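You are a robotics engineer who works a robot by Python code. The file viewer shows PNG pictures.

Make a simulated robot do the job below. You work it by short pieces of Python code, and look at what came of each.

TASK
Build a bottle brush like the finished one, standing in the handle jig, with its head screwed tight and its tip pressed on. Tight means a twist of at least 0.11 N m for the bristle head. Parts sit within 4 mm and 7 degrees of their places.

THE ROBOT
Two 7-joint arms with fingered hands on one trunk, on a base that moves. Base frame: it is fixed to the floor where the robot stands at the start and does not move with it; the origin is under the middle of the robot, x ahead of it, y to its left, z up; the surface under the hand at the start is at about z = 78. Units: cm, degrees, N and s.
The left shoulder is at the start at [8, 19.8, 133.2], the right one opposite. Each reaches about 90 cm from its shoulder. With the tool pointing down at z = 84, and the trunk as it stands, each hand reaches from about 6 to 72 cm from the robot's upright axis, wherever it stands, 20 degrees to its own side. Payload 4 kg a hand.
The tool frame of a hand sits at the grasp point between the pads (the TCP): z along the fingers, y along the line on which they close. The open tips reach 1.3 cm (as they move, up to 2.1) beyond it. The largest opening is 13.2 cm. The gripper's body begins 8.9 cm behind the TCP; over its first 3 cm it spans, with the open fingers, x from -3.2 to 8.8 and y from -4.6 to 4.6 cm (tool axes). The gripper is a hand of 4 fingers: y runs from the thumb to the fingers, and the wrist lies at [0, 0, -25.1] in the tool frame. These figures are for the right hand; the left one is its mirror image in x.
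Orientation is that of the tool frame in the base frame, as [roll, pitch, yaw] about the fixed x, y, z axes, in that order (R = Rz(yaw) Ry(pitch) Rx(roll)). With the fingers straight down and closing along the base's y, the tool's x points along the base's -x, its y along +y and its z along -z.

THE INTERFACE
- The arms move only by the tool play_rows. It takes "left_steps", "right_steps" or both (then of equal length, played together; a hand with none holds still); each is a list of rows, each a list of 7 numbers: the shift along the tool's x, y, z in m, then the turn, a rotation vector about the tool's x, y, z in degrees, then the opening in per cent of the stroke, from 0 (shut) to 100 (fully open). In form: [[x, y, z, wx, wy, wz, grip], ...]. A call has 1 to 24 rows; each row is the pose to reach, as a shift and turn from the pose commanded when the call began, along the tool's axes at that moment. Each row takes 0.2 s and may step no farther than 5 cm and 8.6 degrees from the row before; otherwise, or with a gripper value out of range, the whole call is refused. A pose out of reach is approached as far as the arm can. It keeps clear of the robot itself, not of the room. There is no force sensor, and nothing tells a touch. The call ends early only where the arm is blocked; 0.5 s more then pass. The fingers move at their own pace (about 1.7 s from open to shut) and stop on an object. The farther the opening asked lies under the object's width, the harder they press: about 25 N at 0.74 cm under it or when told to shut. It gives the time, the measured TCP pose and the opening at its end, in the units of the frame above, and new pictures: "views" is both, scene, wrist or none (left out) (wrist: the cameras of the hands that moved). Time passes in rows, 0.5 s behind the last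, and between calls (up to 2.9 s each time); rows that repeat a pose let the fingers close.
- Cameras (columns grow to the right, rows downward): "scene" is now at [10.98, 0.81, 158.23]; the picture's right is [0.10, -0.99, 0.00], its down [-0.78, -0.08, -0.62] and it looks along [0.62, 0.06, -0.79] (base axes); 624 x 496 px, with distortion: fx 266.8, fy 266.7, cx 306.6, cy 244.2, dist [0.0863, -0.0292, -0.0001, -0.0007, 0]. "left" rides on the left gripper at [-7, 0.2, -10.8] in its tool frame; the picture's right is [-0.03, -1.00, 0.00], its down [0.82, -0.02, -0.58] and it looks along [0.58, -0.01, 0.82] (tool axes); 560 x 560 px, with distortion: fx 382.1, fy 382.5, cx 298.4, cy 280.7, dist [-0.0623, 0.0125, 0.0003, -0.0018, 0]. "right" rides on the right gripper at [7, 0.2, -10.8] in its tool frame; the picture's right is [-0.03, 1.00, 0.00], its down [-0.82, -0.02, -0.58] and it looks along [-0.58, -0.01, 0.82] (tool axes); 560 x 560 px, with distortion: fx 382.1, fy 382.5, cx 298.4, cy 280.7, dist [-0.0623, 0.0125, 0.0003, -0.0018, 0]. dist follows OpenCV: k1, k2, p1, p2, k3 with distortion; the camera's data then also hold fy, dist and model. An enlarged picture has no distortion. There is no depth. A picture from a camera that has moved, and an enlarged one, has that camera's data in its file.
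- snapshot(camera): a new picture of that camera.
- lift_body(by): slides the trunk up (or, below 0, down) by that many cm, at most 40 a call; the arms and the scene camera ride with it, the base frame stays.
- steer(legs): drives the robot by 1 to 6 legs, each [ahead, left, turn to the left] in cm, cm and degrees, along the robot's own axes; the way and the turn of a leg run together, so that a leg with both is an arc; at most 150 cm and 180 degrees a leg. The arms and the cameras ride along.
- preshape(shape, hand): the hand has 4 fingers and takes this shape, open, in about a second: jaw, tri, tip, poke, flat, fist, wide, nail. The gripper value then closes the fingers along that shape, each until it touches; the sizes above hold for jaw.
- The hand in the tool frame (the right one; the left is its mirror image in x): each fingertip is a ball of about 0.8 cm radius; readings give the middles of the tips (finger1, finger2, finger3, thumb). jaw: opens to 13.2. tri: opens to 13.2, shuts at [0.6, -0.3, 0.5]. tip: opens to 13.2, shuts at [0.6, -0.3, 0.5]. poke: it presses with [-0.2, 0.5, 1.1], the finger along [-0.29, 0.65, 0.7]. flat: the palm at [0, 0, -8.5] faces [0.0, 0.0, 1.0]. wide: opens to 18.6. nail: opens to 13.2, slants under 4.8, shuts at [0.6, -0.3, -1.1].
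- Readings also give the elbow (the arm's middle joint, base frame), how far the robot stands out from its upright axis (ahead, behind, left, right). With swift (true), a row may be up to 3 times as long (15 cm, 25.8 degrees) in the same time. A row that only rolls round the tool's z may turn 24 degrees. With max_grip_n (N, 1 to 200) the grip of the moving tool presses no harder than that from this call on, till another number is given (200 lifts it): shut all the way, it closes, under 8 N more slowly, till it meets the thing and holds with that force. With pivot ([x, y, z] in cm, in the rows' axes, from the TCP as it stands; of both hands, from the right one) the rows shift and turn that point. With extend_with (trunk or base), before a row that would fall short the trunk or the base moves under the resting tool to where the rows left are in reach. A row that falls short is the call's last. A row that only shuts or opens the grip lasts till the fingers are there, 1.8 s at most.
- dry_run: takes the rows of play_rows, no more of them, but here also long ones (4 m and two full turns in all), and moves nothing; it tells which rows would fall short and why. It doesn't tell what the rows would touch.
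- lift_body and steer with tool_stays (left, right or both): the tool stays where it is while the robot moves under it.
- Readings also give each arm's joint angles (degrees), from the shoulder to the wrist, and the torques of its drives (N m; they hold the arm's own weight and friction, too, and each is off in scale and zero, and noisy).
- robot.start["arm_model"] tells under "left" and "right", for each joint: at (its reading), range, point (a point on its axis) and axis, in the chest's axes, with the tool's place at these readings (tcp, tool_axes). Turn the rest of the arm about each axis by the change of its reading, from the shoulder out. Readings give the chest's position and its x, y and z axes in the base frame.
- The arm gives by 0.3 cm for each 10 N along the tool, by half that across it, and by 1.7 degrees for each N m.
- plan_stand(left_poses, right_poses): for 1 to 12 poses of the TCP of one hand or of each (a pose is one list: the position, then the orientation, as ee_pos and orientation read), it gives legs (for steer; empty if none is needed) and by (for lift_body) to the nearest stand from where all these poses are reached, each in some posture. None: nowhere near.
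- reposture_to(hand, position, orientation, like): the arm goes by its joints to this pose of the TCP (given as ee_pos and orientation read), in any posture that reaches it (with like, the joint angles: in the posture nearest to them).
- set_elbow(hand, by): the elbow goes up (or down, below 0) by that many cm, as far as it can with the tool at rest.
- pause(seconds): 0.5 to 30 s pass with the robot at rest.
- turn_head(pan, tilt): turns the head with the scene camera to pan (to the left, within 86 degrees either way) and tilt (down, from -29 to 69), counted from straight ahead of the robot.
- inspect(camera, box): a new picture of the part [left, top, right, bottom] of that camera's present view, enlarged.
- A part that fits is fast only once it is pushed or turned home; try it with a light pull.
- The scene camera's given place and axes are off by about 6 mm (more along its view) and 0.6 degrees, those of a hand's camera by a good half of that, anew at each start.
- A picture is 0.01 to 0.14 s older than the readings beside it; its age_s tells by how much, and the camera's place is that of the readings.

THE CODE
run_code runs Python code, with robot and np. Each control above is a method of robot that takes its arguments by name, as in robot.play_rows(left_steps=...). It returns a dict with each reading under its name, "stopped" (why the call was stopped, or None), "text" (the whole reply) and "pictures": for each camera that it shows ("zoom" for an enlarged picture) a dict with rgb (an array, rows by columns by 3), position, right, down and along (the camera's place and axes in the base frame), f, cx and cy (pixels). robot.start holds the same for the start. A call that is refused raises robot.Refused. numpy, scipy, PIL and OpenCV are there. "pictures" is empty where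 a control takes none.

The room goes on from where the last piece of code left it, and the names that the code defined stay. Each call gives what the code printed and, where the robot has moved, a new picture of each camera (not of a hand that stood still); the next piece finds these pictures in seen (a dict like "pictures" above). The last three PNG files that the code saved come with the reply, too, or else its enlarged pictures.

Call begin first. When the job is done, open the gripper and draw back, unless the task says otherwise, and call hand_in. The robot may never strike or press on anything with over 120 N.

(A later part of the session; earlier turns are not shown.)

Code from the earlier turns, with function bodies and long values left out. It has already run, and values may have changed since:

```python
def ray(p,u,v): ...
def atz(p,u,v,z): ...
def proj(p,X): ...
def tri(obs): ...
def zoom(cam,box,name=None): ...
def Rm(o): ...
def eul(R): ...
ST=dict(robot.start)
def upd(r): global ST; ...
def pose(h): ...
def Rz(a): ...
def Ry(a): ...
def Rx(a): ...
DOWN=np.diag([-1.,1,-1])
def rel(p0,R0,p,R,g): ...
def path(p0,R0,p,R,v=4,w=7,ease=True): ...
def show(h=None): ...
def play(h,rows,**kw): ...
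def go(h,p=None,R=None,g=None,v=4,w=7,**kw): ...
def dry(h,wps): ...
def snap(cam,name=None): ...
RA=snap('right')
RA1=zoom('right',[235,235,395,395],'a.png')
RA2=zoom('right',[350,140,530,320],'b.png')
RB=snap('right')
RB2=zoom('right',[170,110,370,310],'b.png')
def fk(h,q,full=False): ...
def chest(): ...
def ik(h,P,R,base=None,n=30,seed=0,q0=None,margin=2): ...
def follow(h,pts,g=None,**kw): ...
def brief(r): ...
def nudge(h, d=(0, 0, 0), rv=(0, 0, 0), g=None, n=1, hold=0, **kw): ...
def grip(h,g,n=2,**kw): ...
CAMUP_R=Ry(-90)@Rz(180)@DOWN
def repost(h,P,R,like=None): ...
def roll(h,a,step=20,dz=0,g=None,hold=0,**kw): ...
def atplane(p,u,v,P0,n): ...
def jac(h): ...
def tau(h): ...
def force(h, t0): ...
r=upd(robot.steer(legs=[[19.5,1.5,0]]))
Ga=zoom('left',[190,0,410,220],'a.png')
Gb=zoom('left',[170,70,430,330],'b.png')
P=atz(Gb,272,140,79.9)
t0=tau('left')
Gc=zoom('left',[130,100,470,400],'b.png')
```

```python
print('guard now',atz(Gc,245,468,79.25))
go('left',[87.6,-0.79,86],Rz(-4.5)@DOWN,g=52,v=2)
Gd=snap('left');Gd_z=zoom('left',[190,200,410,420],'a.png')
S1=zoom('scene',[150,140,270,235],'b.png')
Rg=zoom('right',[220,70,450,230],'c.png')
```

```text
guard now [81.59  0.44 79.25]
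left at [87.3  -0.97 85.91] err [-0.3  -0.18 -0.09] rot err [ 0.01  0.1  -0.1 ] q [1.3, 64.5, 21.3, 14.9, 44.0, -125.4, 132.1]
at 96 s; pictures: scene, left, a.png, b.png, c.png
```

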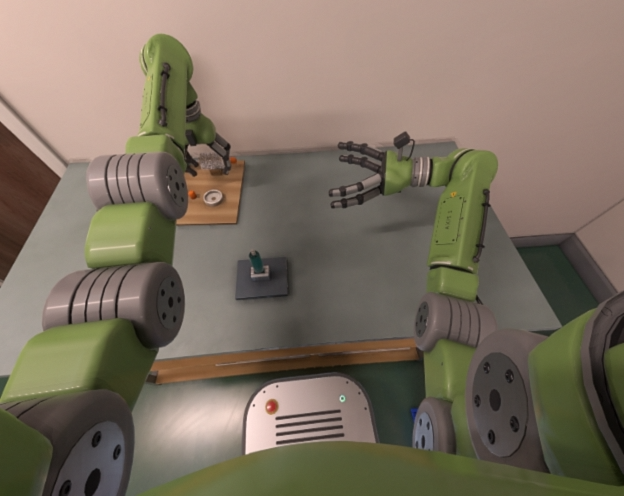

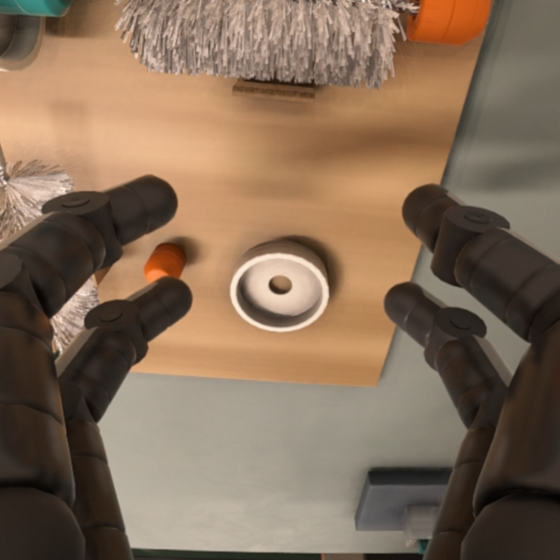

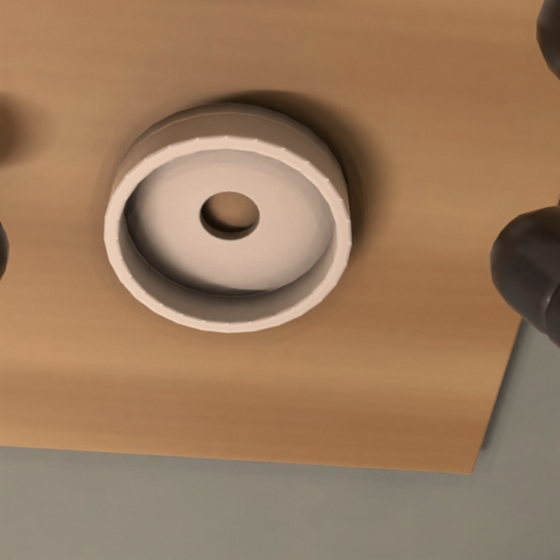

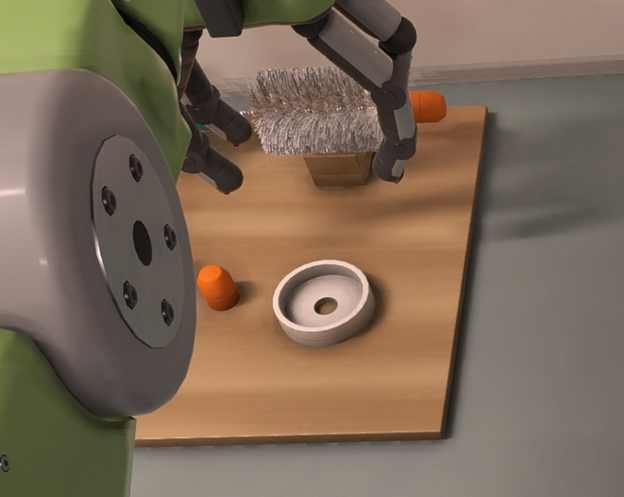

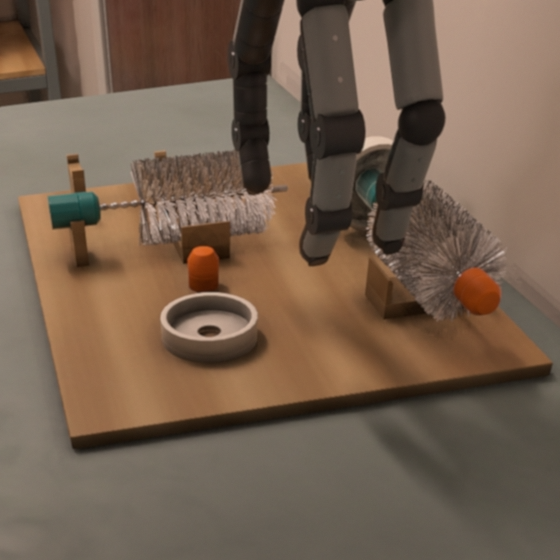

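```python
print(tri([(Gc,245,468),(Gd_z,230,215)]),atz(Gd_z,230,215,79.25),atz(Rg,209,331,79.25))
go('left',[81.55,0.45,86],Rz(-90)@DOWN,g=52,v=2)
Ge=zoom('left',[170,70,430,330],'a.png')
```

```text
(array([82.14,  0.32, 79.75]), [0.048485045092798676, 0.048485045092796976]) [81.77  0.32 79.25] [81.93 -0.22 79.25]
left at [81.76  0.34 86.22] err [ 0.21 -0.11  0.22] rot err [-0.2 -0.1  0.1] q [2.5, 39.3, 43.5, 30.7, 61.2, -149.1, 62.7]
at 100 s; pictures: scene, left, a.png
```

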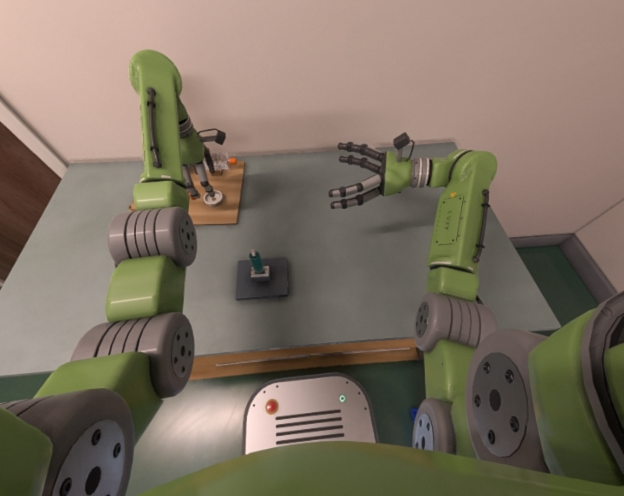

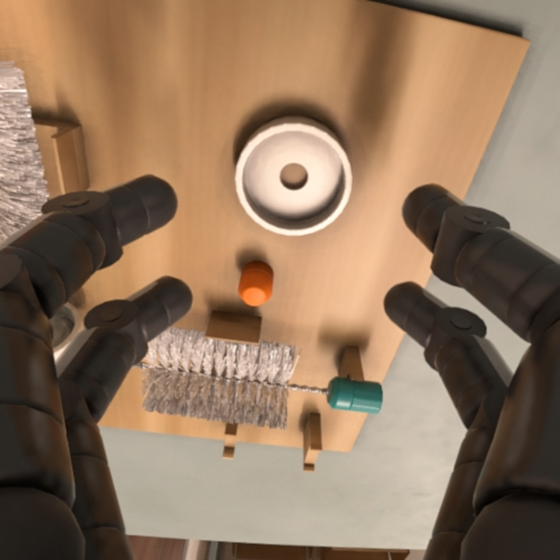

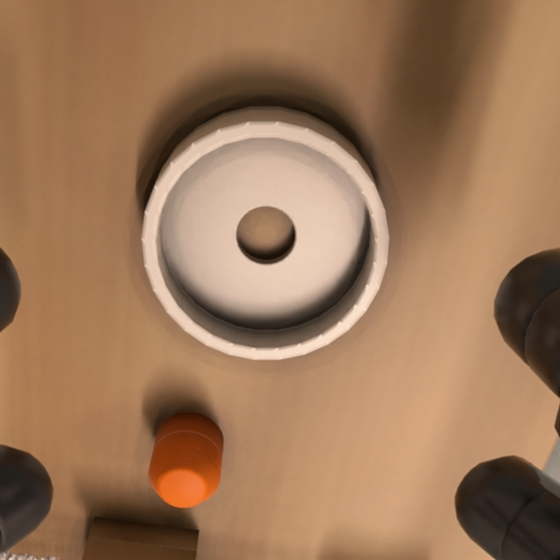

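```python
print(tri([(Ge,266,235),(Gd_z,230,215)]),atz(Ge,266,235,79.25))
g=tri([(Ge,266,235),(Gd_z,230,215)])[0]
go('left',[g[0],g[1],82.3],Rz(-90)@DOWN,v=1.5)
t0=tau('left')
go('left',[g[0],g[1],80.3],Rz(-90)@DOWN,v=0.6)
print(force('left',t0))
Rg=zoom('right',[270,110,370,200],'a.png')
```

```text
(array([81.98,  0.05, 79.32]), [0.281755584246665, 0.2817555842466475]) [82.08 -0.2  79.25]
left at [82.06  0.03 82.14] err [ 0.08 -0.02 -0.16] rot err [-0.2 -0.  -0. ] q [2.2, 38.6, 36.8, 34.7, 55.5, -142.0, 57.3]
left at [81.81  0.44 80.35] err [-0.17  0.39  0.05] rot err [0.3 0.1 0.1] q [2.1, 37.4, 35.0, 36.3, 53.1, -139.3, 55.2]
[-0.38  0.48 -0.57]
at 102 s; pictures: scene, left, a.png
```

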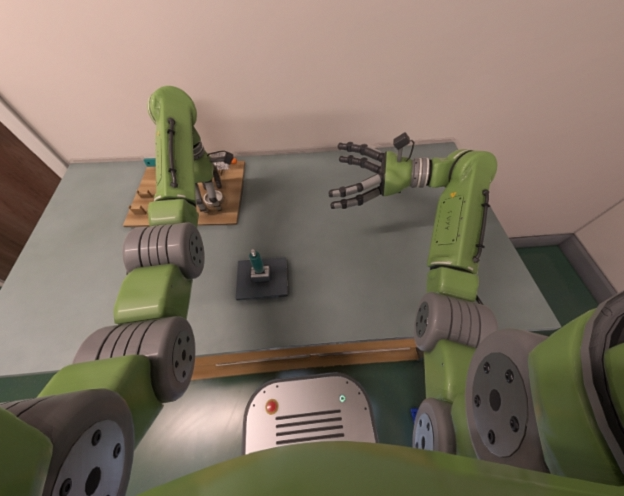

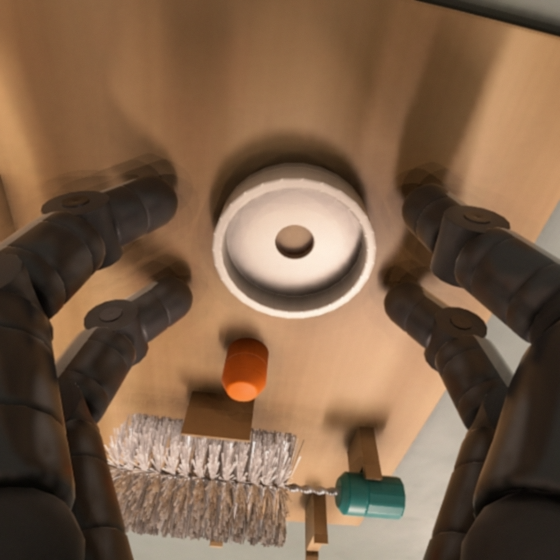

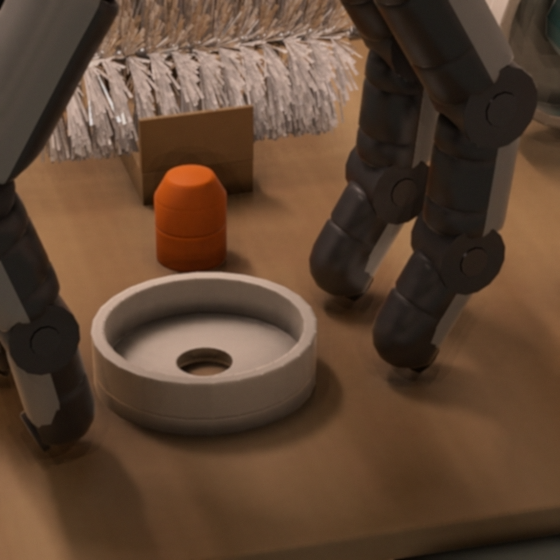

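```python
nudge('left',(0,-0.25,-0.05))
grip('left',0,n=3,max_grip_n=10)
nudge('left',(0,0,4),n=5)
print(ST['left_opening'],ST['left_fingertips'])
Gf=zoom('left',[170,130,420,360],'a.png')
Rg=zoom('right',[260,70,380,190],'b.png')
```

```text
left opening 3.41 tips [[-1.84, 2.53, 0.51], [1.81, 2.55, 0.48], [1.78, -2.43, 0.52], [-1.86, -2.39, 0.47]]
3.41 [[-1.84, 2.53, 0.51], [1.81, 2.55, 0.48], [1.78, -2.43, 0.52], [-1.86, -2.39, 0.47]]
at 106 s; pictures: scene, left, a.png, b.png
```

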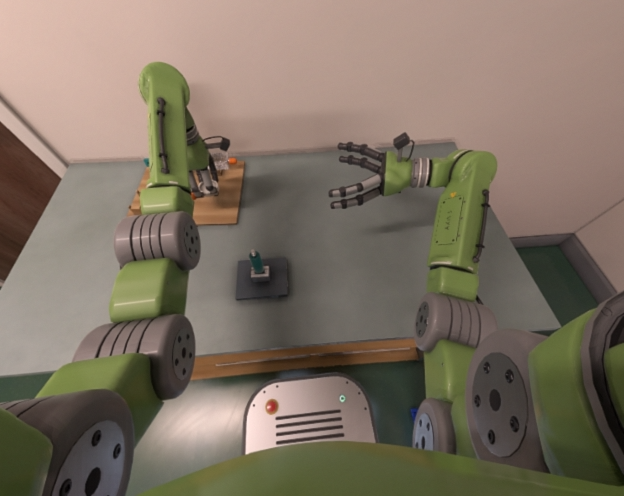

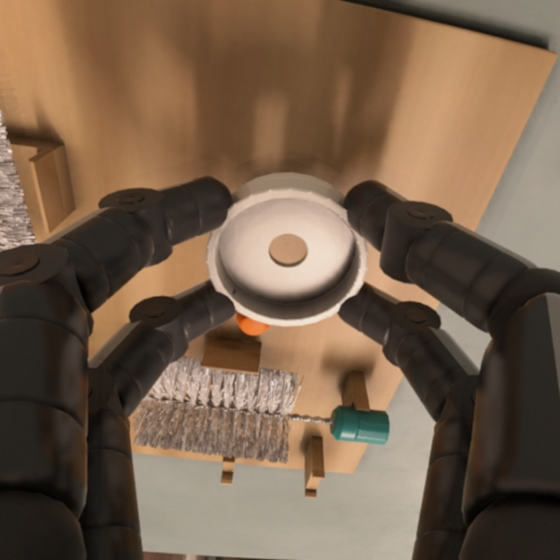

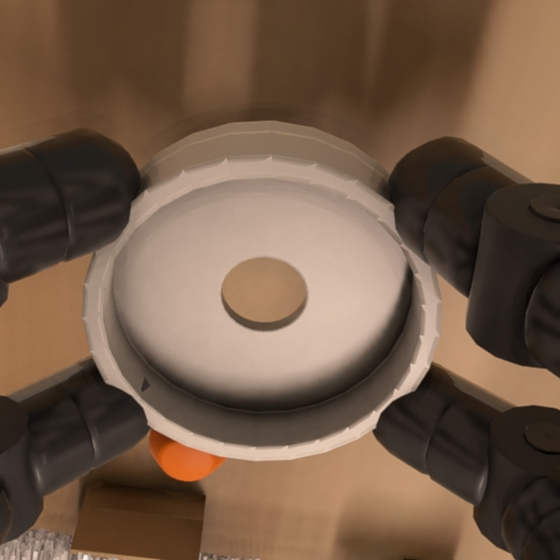

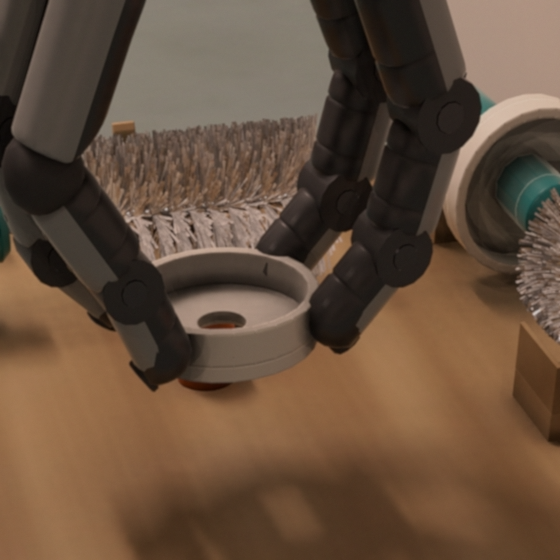

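```python
nudge('left',(-2,0,1),n=2,max_grip_n=7)
r=upd(robot.lift_body(by=16));brief(r);show()
print(ik('left',[54.76,-11.4,95],Rz(-4.5)@DOWN,n=6),ik('left',[54.76,-11.4,95],Rz(-45)@DOWN,n=6))
print(ik('right',[52,-27,92],Rz(75)@Ry(0)@CAMUP_R,n=6))
dry('left',[([65,-5,99],Rz(-45)@DOWN),([54.76,-11.4,96],Rz(-45)@DOWN),([54.76,-11.4,91],Rz(-45)@DOWN)])
dry('right',[([52,-29,92],Rz(75)@Ry(0)@CAMUP_R)])
```

```text
trunk travel left (down, up): [-71.1, 12.9] | robot x, y, heading: [15.09, -17.25, -3.9] | chest position: [15.22, -17.27, 129.92]
left pos [79.83, -0.0, 101.18] ori [-179.9, -0.5, 90.2] open 3.39 q [1.8, 32.0, 52.8, 28.7, 61.0, -149.5, 63.5] elb [50.3, 0.76, 117.73]
right pos [69.12, -32.85, 111.05] ori [-179.3, -79.9, 69.2] open 13.22 q [21.7, -12.6, 76.2, 45.1, 124.3, -122.1, 59.8] elb [33.11, -43.1, 109.24]
[] [array([ -19.72,  -40.23,   90.78,   67.15,   72.4 , -162.  ,  141.07])]
[array([  26.08,  -34.86,   49.18,   65.96,  136.  , -132.37,   38.4 ])]
every row is in reach
left fingertips at the last pose, as now bent (base frame): [[57.9, -10.8, 90.5], [55.4, -8.2, 90.5], [51.8, -11.8, 90.5], [54.4, -14.3, 90.5]]
every row is in reach
right fingertips at the last pose, as now bent (base frame): [[59.3, -30.5, 93.9], [59.3, -30.5, 90.3], [45.0, -26.7, 90.3], [45.0, -26.7, 93.9]]
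at 110 s; pictures: scene, right, left
```

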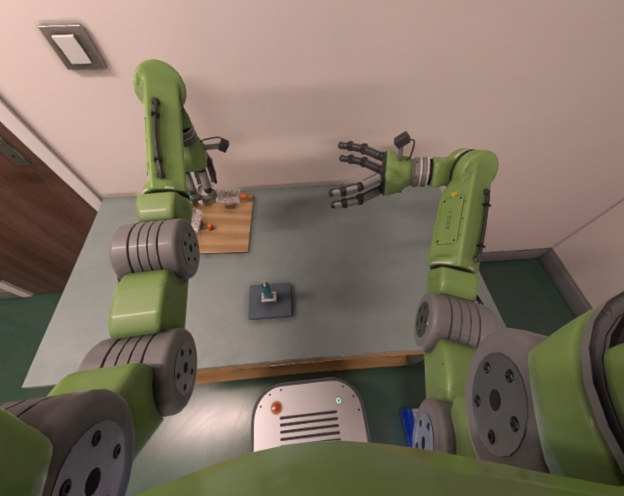

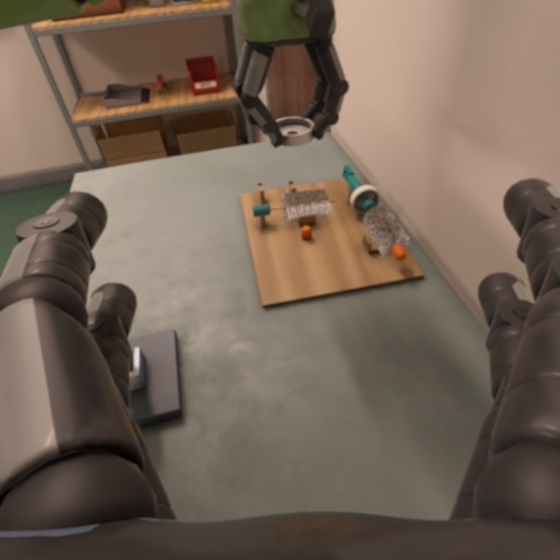

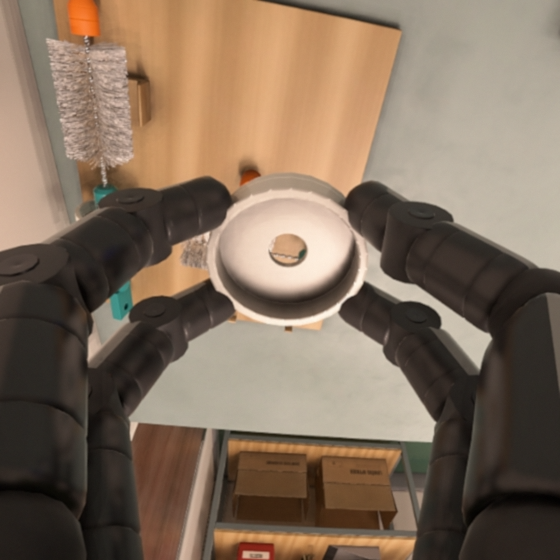

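```python
r=upd(robot.steer(legs=[[-7,0,0]]));brief(r)
r=upd(robot.lift_body(by=4));brief(r)
go('left',[63,-5,99],Rz(-30)@DOWN,v=3)
go('left',[54.76,-11.4,95],Rz(-20)@DOWN,v=2)
go('right',[52,-30,91],Rz(78)@Ry(0)@CAMUP_R,v=3)
La=zoom('left',[170,130,420,400],'a.png')
Ra=zoom('right',[210,0,390,180],'b.png')
```

```text
trunk travel left (down, up): [-70.8, 13.2] | robot x, y, heading: [7.99, -16.82, -3.7] | chest position: [7.97, -16.81, 129.98]
trunk travel left (down, up): [-74.8, 9.2] | robot x, y, heading: [8.04, -16.82, -3.7] | chest position: [8.59, -16.83, 133.82]
left at [63.01 -4.96 99.07] err [0.01 0.04 0.07] rot err [-0.32 -0.16 -0.2 ] q [-5.1, -4.7, 85.6, 27.9, 53.6, -139.1, 122.1]
left at [ 54.78 -11.45  95.1 ] err [ 0.02 -0.05  0.1 ] rot err [ 0.35  0.08 -0.3 ] q [-16.6, -25.6, 91.5, 42.1, 52.5, -138.5, 143.0]
right at [ 51.8  -29.97  91.22] err [-0.2   0.03  0.22] rot err [-0.4  -0.03 -0.1 ] q [25.0, -14.5, 51.7, 32.6, 133.2, -133.9, 28.4]
at 120 s; pictures: scene, right, left, a.png, b.png
```

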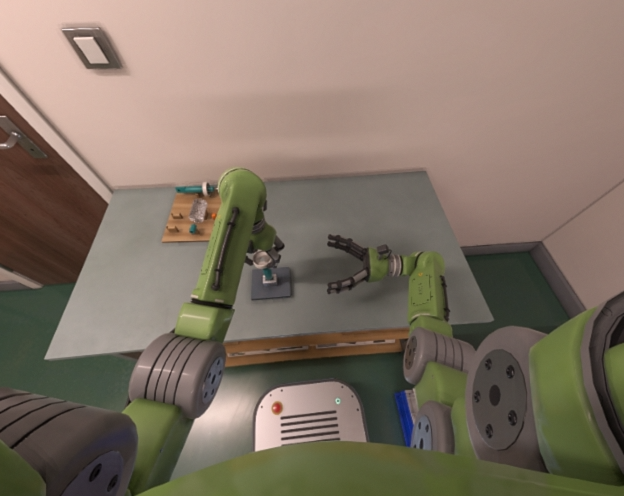

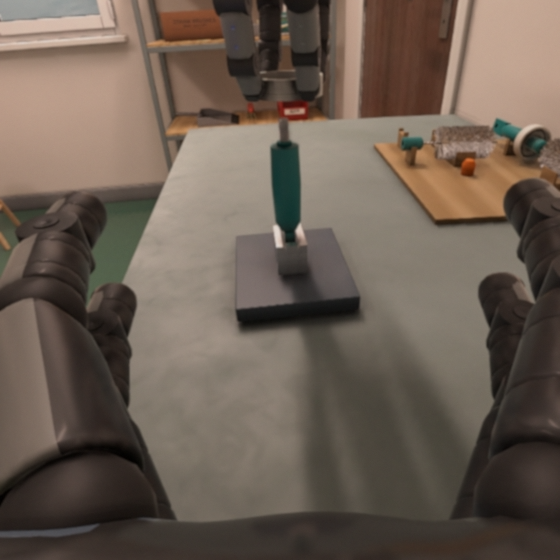

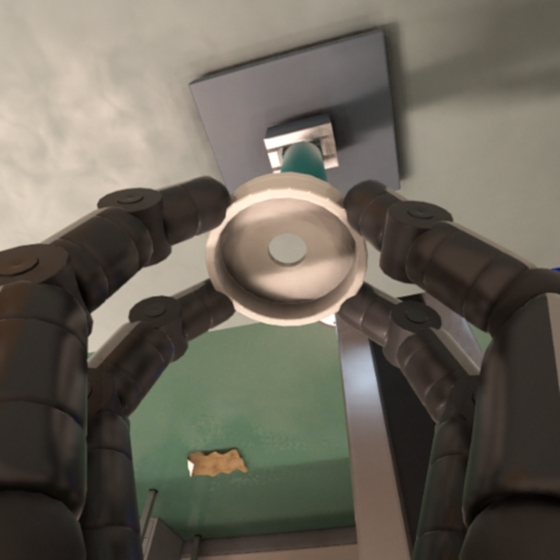

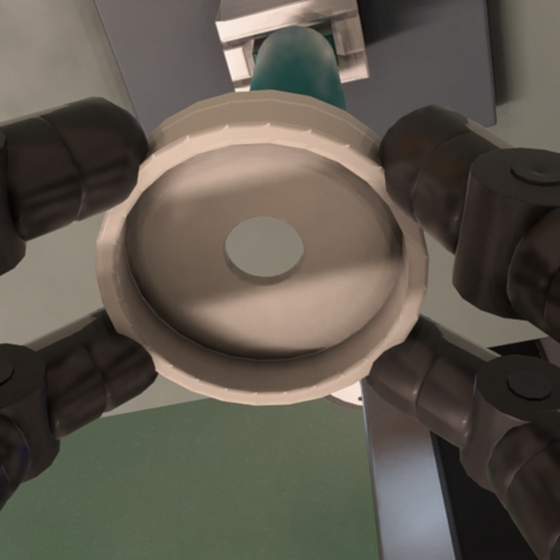

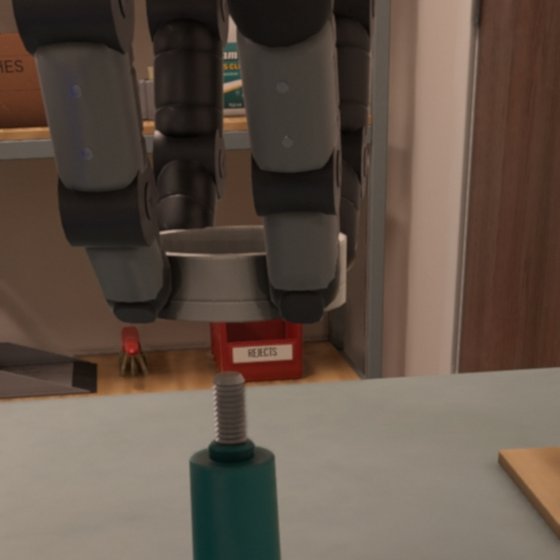

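```python
nudge('left',(-0.1,0,-1.45),n=3);show('left')
La=zoom('left',[220,180,360,320],'a.png')
Ra=zoom('right',[230,50,350,170],'b.png')
```

```text
left pos [54.62, -11.43, 93.49] ori [179.7, -0.2, 159.7] open 3.45 q [-16.6, -25.1, 87.9, 45.1, 52.4, -138.2, 142.9] elb [26.52, -1.07, 112.77]
at 121 s; pictures: scene, left, a.png, b.png
```

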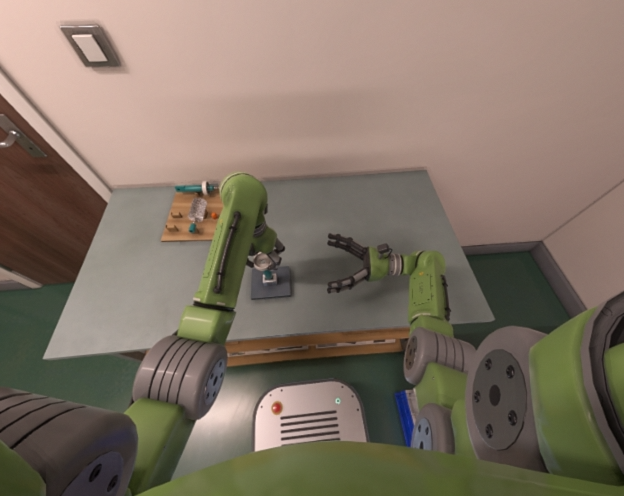

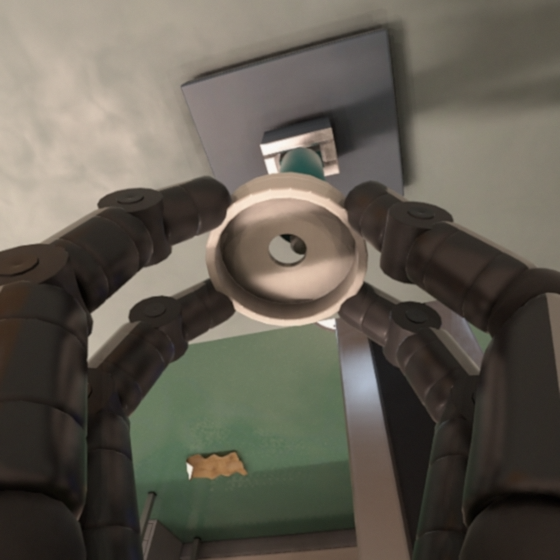

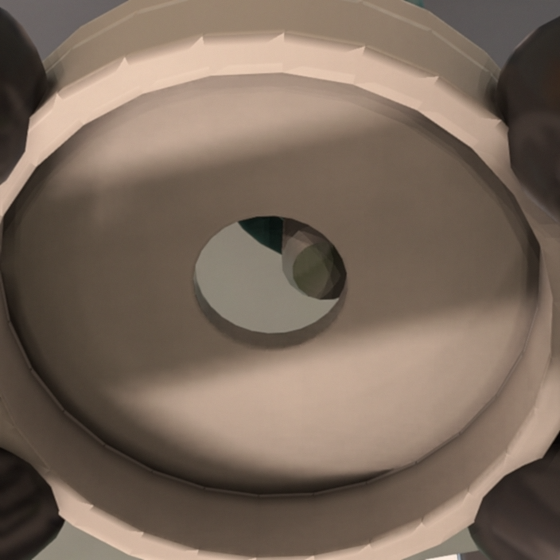

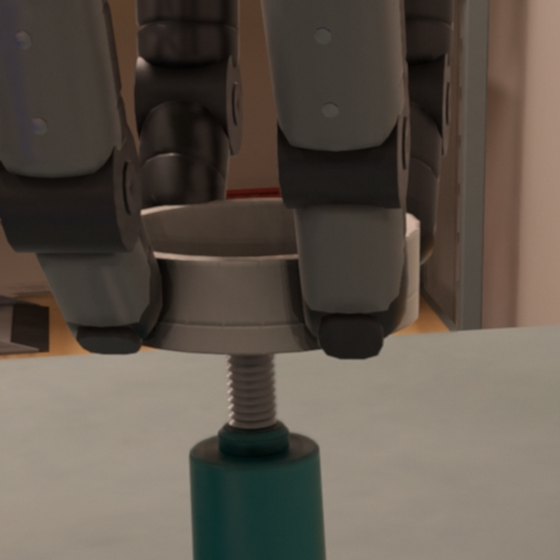

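```python
nudge('left',(-0.13,-0.44,0.05),n=2);show('left')
La=zoom('left',[220,180,360,320],'a.png')
Ra=zoom('right',[230,50,350,170],'b.png')
```

```text
left pos [54.42, -12.07, 93.48] ori [179.7, -0.2, 159.7] open 3.41 q [-17.4, -24.8, 87.7, 45.9, 53.6, -139.9, 144.9] elb [26.52, -0.86, 112.1]
at 122 s; pictures: scene, left, a.png, b.png
```

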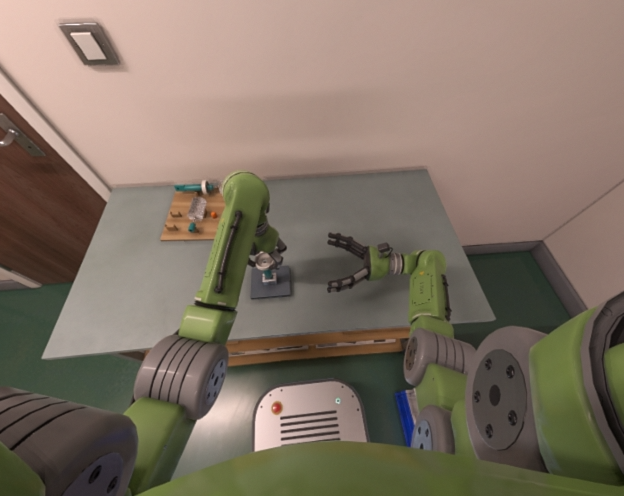

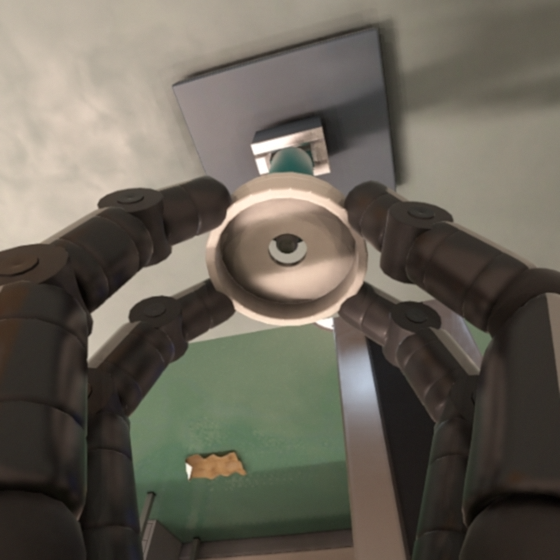

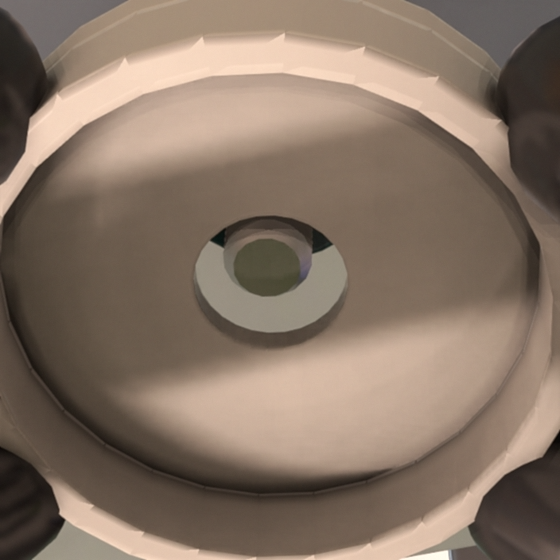

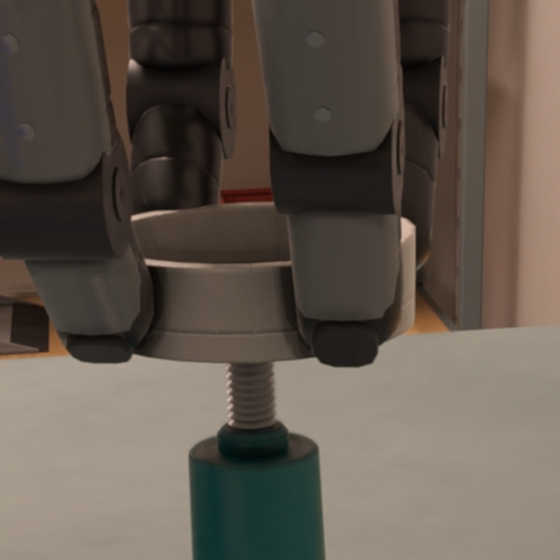

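```python
t0=tau('left')
nudge('left',(0,0,-0.8),n=2);print(ST['left_ee_pos'],force('left',t0))
nudge('left',(0,0,-0.8),n=2);print(ST['left_ee_pos'],force('left',t0))
La=zoom('left',[220,180,360,320],'a.png')
Ra=zoom('right',[230,50,350,170],'b.png')
```

```text
[54.53, -11.72, 92.62] [-0.81 -0.05  1.02]
[54.37, -11.7, 91.77] [ 0.05 -0.17  0.18]
at 124 s; pictures: scene, left, a.png, b.png
```

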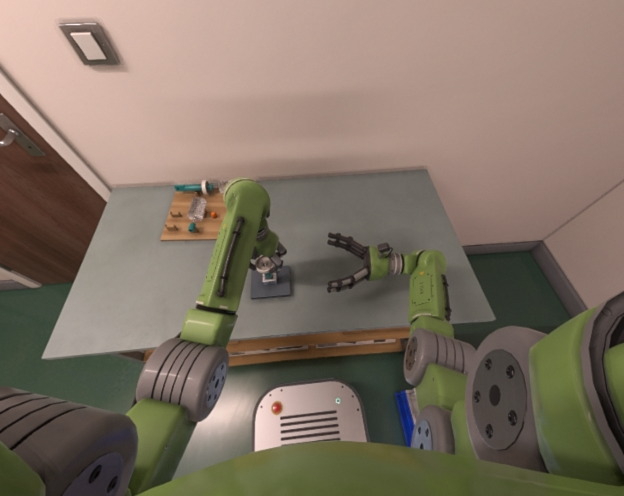

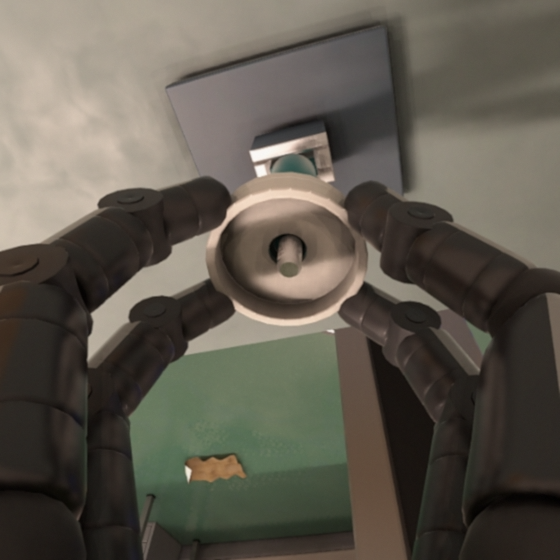

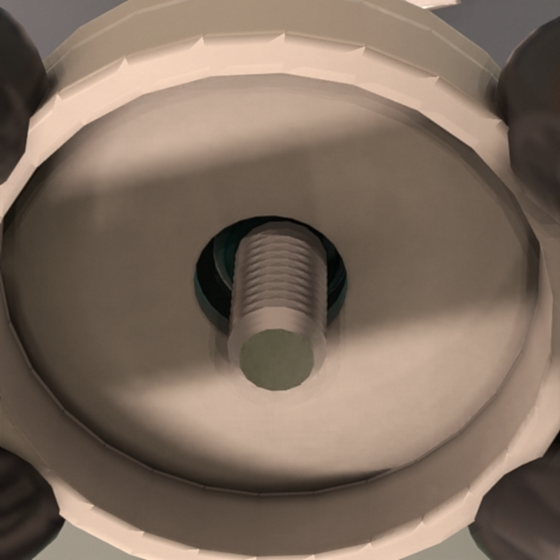

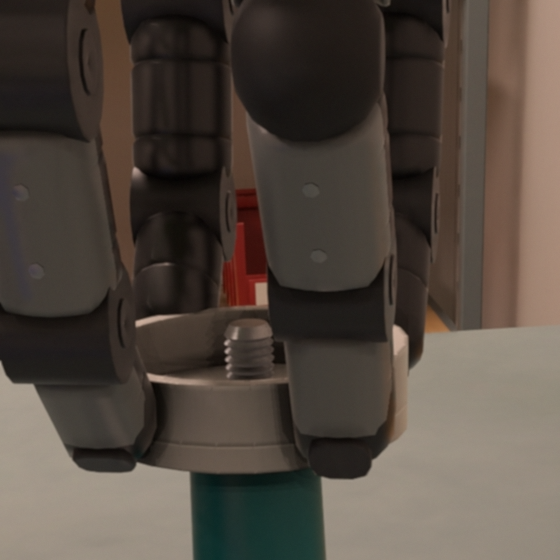

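```python
nudge('left',(0.06,-0.1,0),n=1)
for i in range(3):
    nudge('left',(0,0,-0.22),n=1);F=force('left',t0);print(ST['left_ee_pos'],F)
    if F[2]<-3:break
La=zoom('left',[220,180,360,320],'a.png')
Ra=zoom('right',[230,70,350,190],'b.png')
```

```text
[54.43, -11.81, 91.67] [-1.19  0.17  1.41]
[54.52, -11.92, 91.56] [-0.53  0.11 -0.26]
[54.66, -11.92, 91.48] [ 0.41 -0.43 -4.79]
at 127 s; pictures: scene, left, a.png, b.png
```

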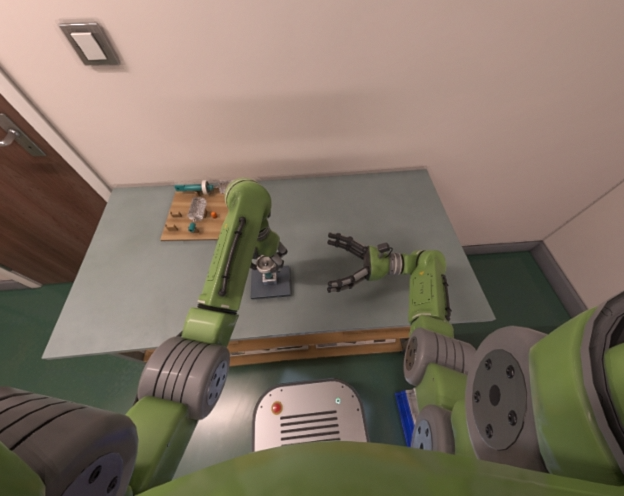

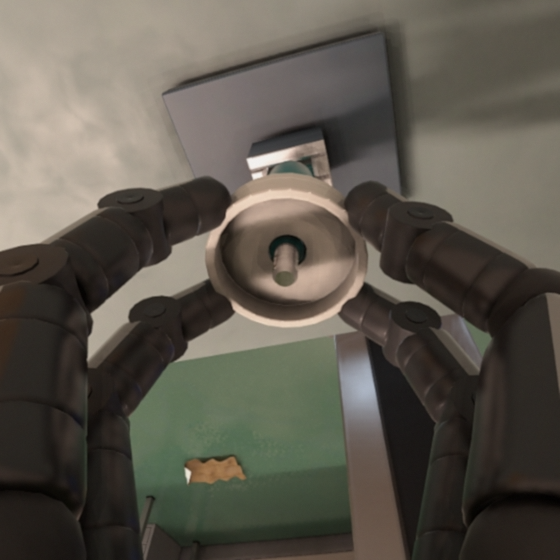

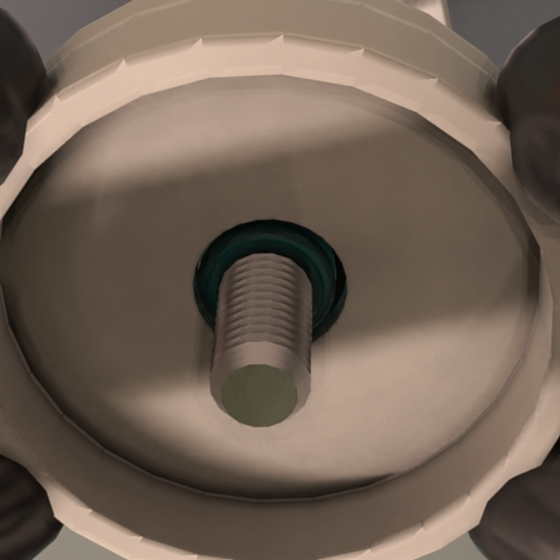

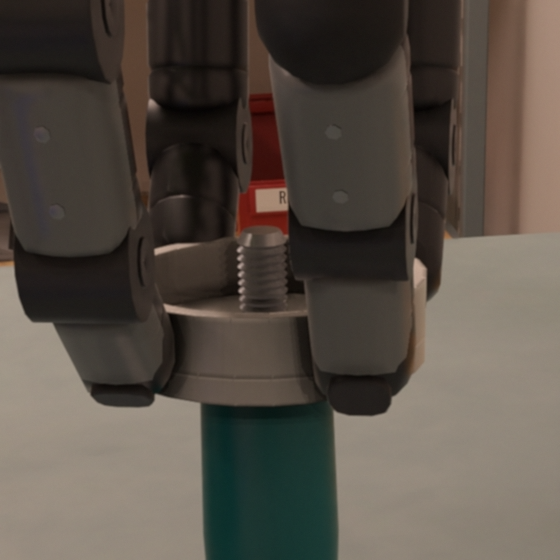

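```python
nudge('left',(0,0,0.1))
grip('left',55,n=2)
nudge('left',(0,0,4),n=3)
La=zoom('left',[220,100,380,260],'a.png')
Ra=zoom('right',[230,70,350,190],'b.png');show()
```

```text
left opening 7.14 tips [[-1.77, 4.39, 0.56], [1.78, 4.4, 0.51], [1.83, -4.29, 0.5], [-1.99, -4.38, 0.59]]
left pos [54.48, -11.85, 95.45] ori [179.7, -0.2, 159.7] open 7.18 q [-17.4, -24.5, 90.9, 44.5, 56.9, -144.3, 148.3] elb [26.65, -1.17, 113.14]
right pos [51.81, -29.98, 91.23] ori [163.8, -89.6, 94.1] open 13.22 q [25.0, -16.6, 55.2, 32.7, 133.8, -134.2, 30.0] elb [22.22, -41.14, 104.82]
at 130 s; pictures: scene, left, a.png, b.png
```

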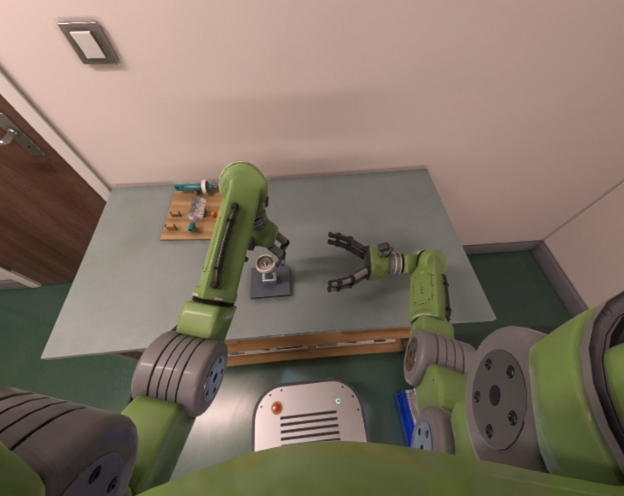

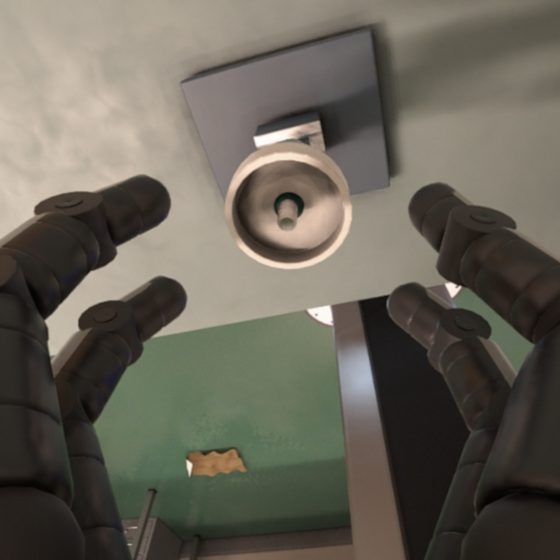

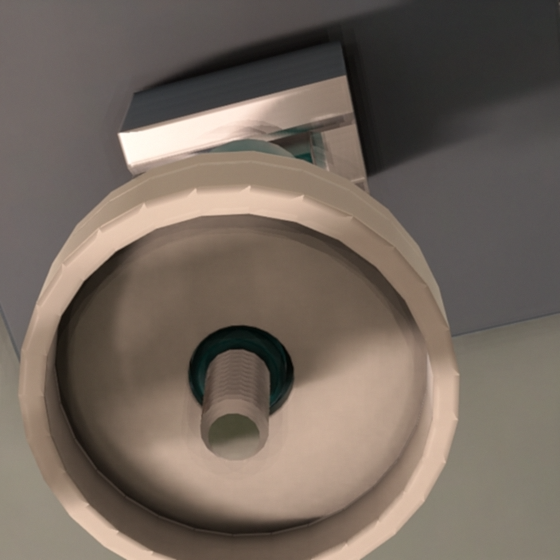

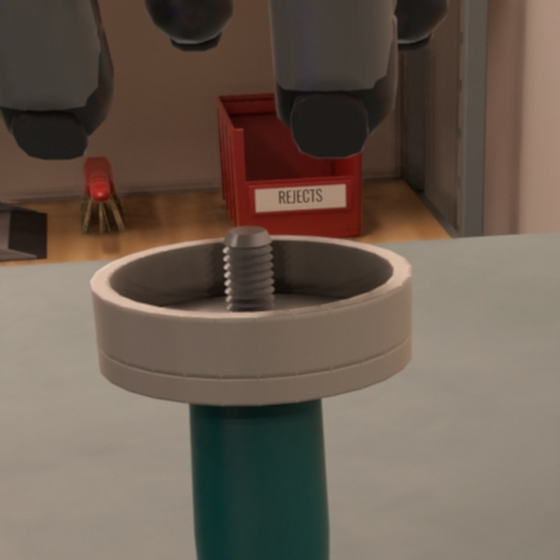

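```python
for b in [(10,0,-4,140),(8,-10,-4,140)]:
    print(b,'R top',ik('right',[54.7,-11.4,102.5],Rz(0)@DOWN,b,n=6))
    print(b,'R tip',ik('right',[54.7,-11.4,109],Rz(0)@DOWN,b,n=6))
    for yaw in (-40,-70,-90):
        print('  L',yaw,ik('left',[54.7,-11.4,99],Rz(yaw)@Ry(-90)@DOWN,b,n=8))
for b in [(15,-5,-4,120),(15,-10,-4,118)]:
    print(b,'grasp',ik('left',[86,11.5,82.2],Rz(-8.5)@DOWN,b,n=6))
```

```text
(10, 0, -4, 140) R top [array([-17.07, -20.96,  77.54,  58.18, 115.41, 153.29,  38.47]), array([ -17.07,  -21.64,   79.01,   56.81,   63.33, -151.77,  -13.62])]
(10, 0, -4, 140) R tip []
  L -40 [array([-37.66, -23.89,   8.13,  96.35,   7.36,  11.  ,  77.3 ])]
  L -70 [array([-10.48, -30.35,  44.24,  61.62, 117.92, -66.58,   0.82])]
  L -90 [array([ -4.68, -12.5 ,  39.88,  47.56, 122.19, -98.  ,  14.73])]
(8, -10, -4, 140) R top [array([-29.15,  -7.03,  72.52,  46.2 , 121.56, 145.88,  56.69]), array([ -29.14,   -7.82,   74.92,   43.64,   56.85, -143.79,   -8.02])]
(8, -10, -4, 140) R tip [array([-29.14,  -5.41,  83.79,  38.64, 109.31, 160.15,  44.43]), array([ -29.14,   -5.64,   84.57,   37.74,   69.67, -158.97,    4.8 ])]
  L -40 [array([ -9.6 , -27.1 ,   4.91, 101.52, 118.75, -32.81, -14.48])]
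  L -70 [array([ 10.09, -27.41,  43.01,  60.27, 120.54, -91.29,  12.61])]
  L -90 [array([  10.99,   -7.81,   38.06,   44.02,  128.62, -119.33,   24.74])]
(15, -5, -4, 120) grasp [array([   1.56,   58.43,    6.76,   31.26,   40.32, -118.96,  124.26]), array([   1.54,   59.1 ,    4.65,   33.13,  139.3 ,  119.65, -136.74])]
(15, -10, -4, 118) grasp [array([   6.2 ,   57.61,   10.01,   31.6 ,   42.8 , -123.24,  122.11]), array([   6.18,   58.15,    8.24,   33.24,  136.81,  123.91, -143.87])]
at 130 s; pictures: none, as the robot has not moved
```

```python
go('left',[60,-7,100],Rz(-15)@Ry(-10)@DOWN,v=3)
go('left',[70,3,108],Rz(-8.5)@Ry(-30)@DOWN,v=3)
go('right',[52,-42,109],Rz(60)@Ry(10)@CAMUP_R,v=3)
r=upd(robot.steer(legs=[[6.4,9.3,0]]));brief(r)
r=upd(robot.lift_body(by=-14));brief(r);show()
go('left',[81,12,92],Rz(-8.5)@Ry(-20)@DOWN,g=62,v=3)
Ha=zoom('left',[170,0,430,260],'a.png')
go('left',[85.5,11.5,88.5],Rz(-8.5)@DOWN,v=2,w=5)
Hb=zoom('left',[140,40,460,360],'b.png')
```

```text
left at [ 59.87  -7.   100.05] err [-0.13  0.    0.05] rot err [-0.1   0.03  0.18] q [-8.2, -22.8, 91.0, 50.6, 54.3, -139.6, 141.3]
left at [ 70.24   3.15 107.85] err [ 0.24  0.15 -0.15] rot err [ 0.03  0.2  -0.  ] q [7.5, -10.1, 82.7, 56.0, 48.9, -123.2, 123.3]
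right at [ 52.09 -42.24 108.7 ] err [ 0.09 -0.24 -0.3 ] rot err [-0.03  0.14  0.29] q [43.0, -34.9, 86.7, 50.2, 137.1, -139.7, 63.2]
trunk travel left (down, up): [-72.7, 11.3] | robot x, y, heading: [14.82, -7.8, -4.0] | chest position: [15.4, -7.76, 131.75]
trunk travel left (down, up): [-58.7, 25.3] | robot x, y, heading: [14.8, -7.83, -4.0] | chest position: [15.24, -7.88, 117.98]
left pos [77.1, 11.76, 94.1] ori [-179.9, 30.4, 171.5] open 7.18 q [7.4, -10.5, 82.3, 56.8, 48.5, -122.5, 123.0] elb [38.41, 12.07, 99.66]
right pos [58.91, -33.29, 95.02] ori [-179.9, -80.1, 60.2] open 13.22 q [43.0, -34.5, 86.0, 50.6, 137.3, -139.8, 63.1] elb [25.96, -32.21, 96.38]
left at [81.15 12.02 91.84] err [ 0.15  0.02 -0.16] rot err [-0.23  0.34 -0.2 ] q [6.5, 10.2, 73.9, 36.6, 48.5, -126.1, 124.9]
left at [85.47 11.57 88.49] err [-0.03  0.07 -0.01] rot err [ 0.04 -0.41  0.2 ] q [4.3, 52.3, 37.3, 13.5, 46.0, -128.6, 127.4]
at 142 s; pictures: scene, right, left, a.png, b.png
```

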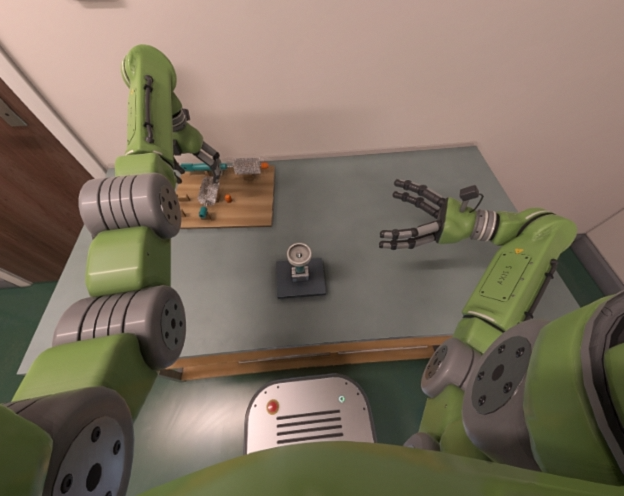

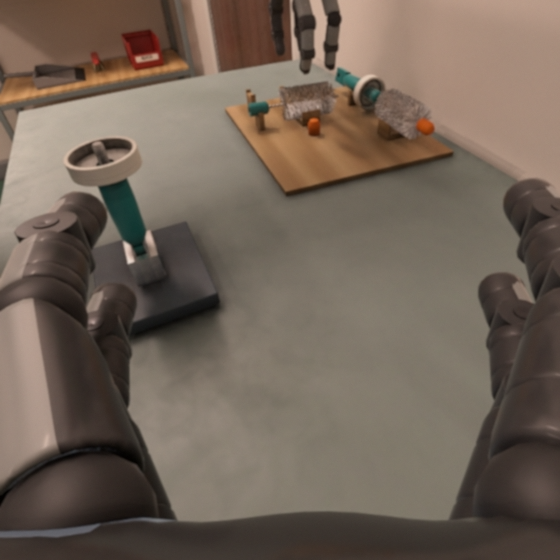

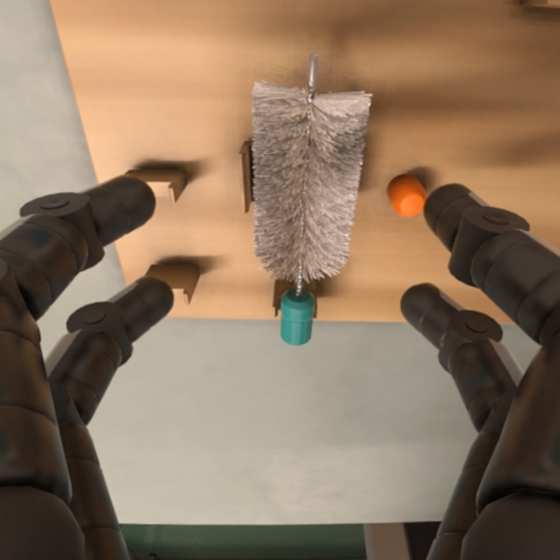

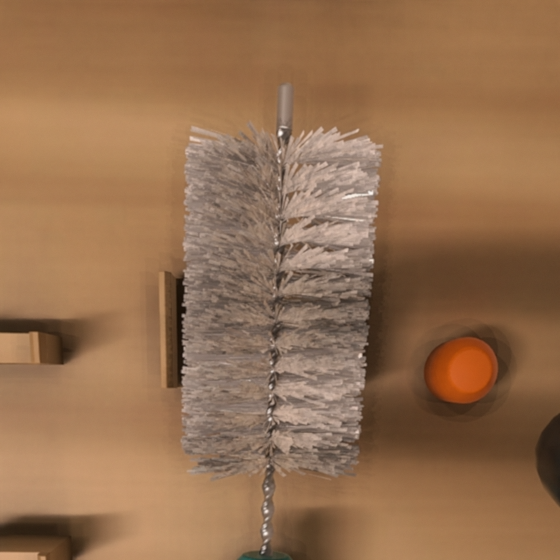

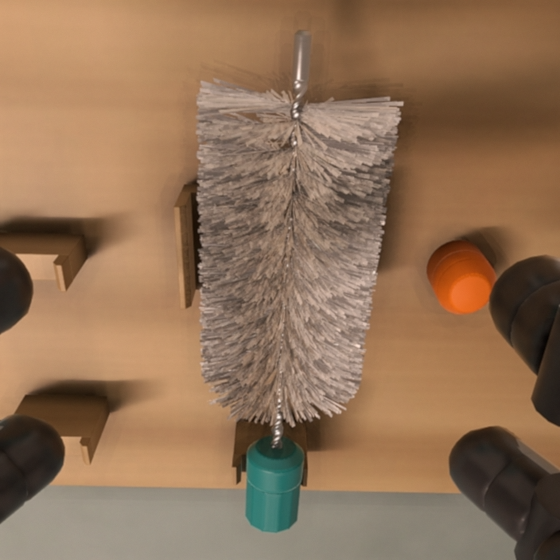

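```python
print('wall far',tri([(Ha,162,272),(Hb,177,207),(RB2,472,492)]),'wall near',tri([(Ha,163,387),(Hb,182,307),(RB2,481,405)]))
E=tri([(Ha,286,85),(Hb,303,31)]);F_=tri([(Ha,265,553),(Hb,276,445)]);print('wire end',E,'ferrule top',F_)
for p,uv in [(Ha,(286,85)),(Hb,(303,31)),(Ha,(284,132)),(Ha,(269,472)),(Ha,(265,553)),(Hb,(276,445)),(Hb,(272,522))]: print(atz(p,*uv,81.8))
print('bristle edges',atz(Ha,184,300,81.8),atz(Ha,370,300,81.8),atz(Hb,199,200,81.8),atz(Hb,388,200,81.8))
print('tip',tri([(Ha,470,370),(Hb,469,293),(RA2,93,346),(RB2,175,411)]))
Rg=zoom('right',[240,70,350,160],'a.png')
```

```text
wall far (array([87.44, 14.26, 80.78]), [0.14471760831344985, 0.08513831577910841, 0.08778240232036516]) wall near (array([84.43, 14.69, 80.86]), [0.11108399581050624, 0.0752938945005522, 0.06607518820474277])
wire end (array([91.26, 10.33, 82.07]), [0.0045253794337238055, 0.004525379433724521]) ferrule top (array([79.6 , 12.38, 82.05]), [0.00048303008662616595, 0.0004830300866282626])
[91.34 10.31 81.8 ]
[91.24 10.33 81.8 ]
[90.31 10.49 81.8 ]
[81.85 11.97 81.8 ]
[79.55 12.39 81.8 ]
[79.41 12.4  81.8 ]
[75.9  12.98 81.8 ]
bristle edges [86.67 13.64 81.8 ] [86.04  8.7  81.8 ] [87.74 13.45 81.8 ] [87.14  8.46 81.8 ]
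tip (array([83.78,  6.04, 80.82]), [0.18083263276211514, 0.10412285264999131, 0.14347509308425435, 0.1453756806682425])
at 142 s; pictures: a.png
```

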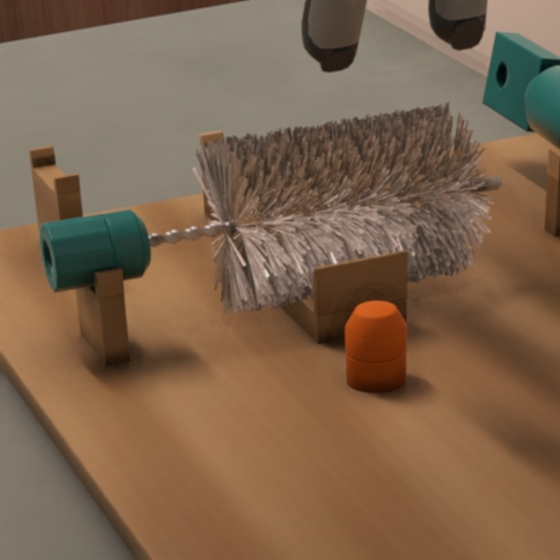

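```python
Rhd=Rz(-10)@DOWN
go('left',[84.9,11.42,85],Rhd,g=48,v=1.5)
t0=tau('left')
go('left',[84.9,11.42,82.55],Rhd,g=48,v=0.7)
print(force('left',t0))
Rg=zoom('right',[240,60,360,160],'a.png')
```

```text
left at [84.91 11.5  85.11] err [0.01 0.08 0.11] rot err [ 0.23  0.16 -0.1 ] q [4.1, 49.2, 35.7, 17.2, 45.4, -127.9, 125.5]
left at [84.9  11.46 82.59] err [0.   0.04 0.04] rot err [ 0.23  0.16 -0.1 ] q [4.1, 48.2, 33.1, 18.5, 43.2, -124.2, 123.2]
[0.19 0.08 0.3 ]
at 145 s; pictures: scene, left, a.png
```

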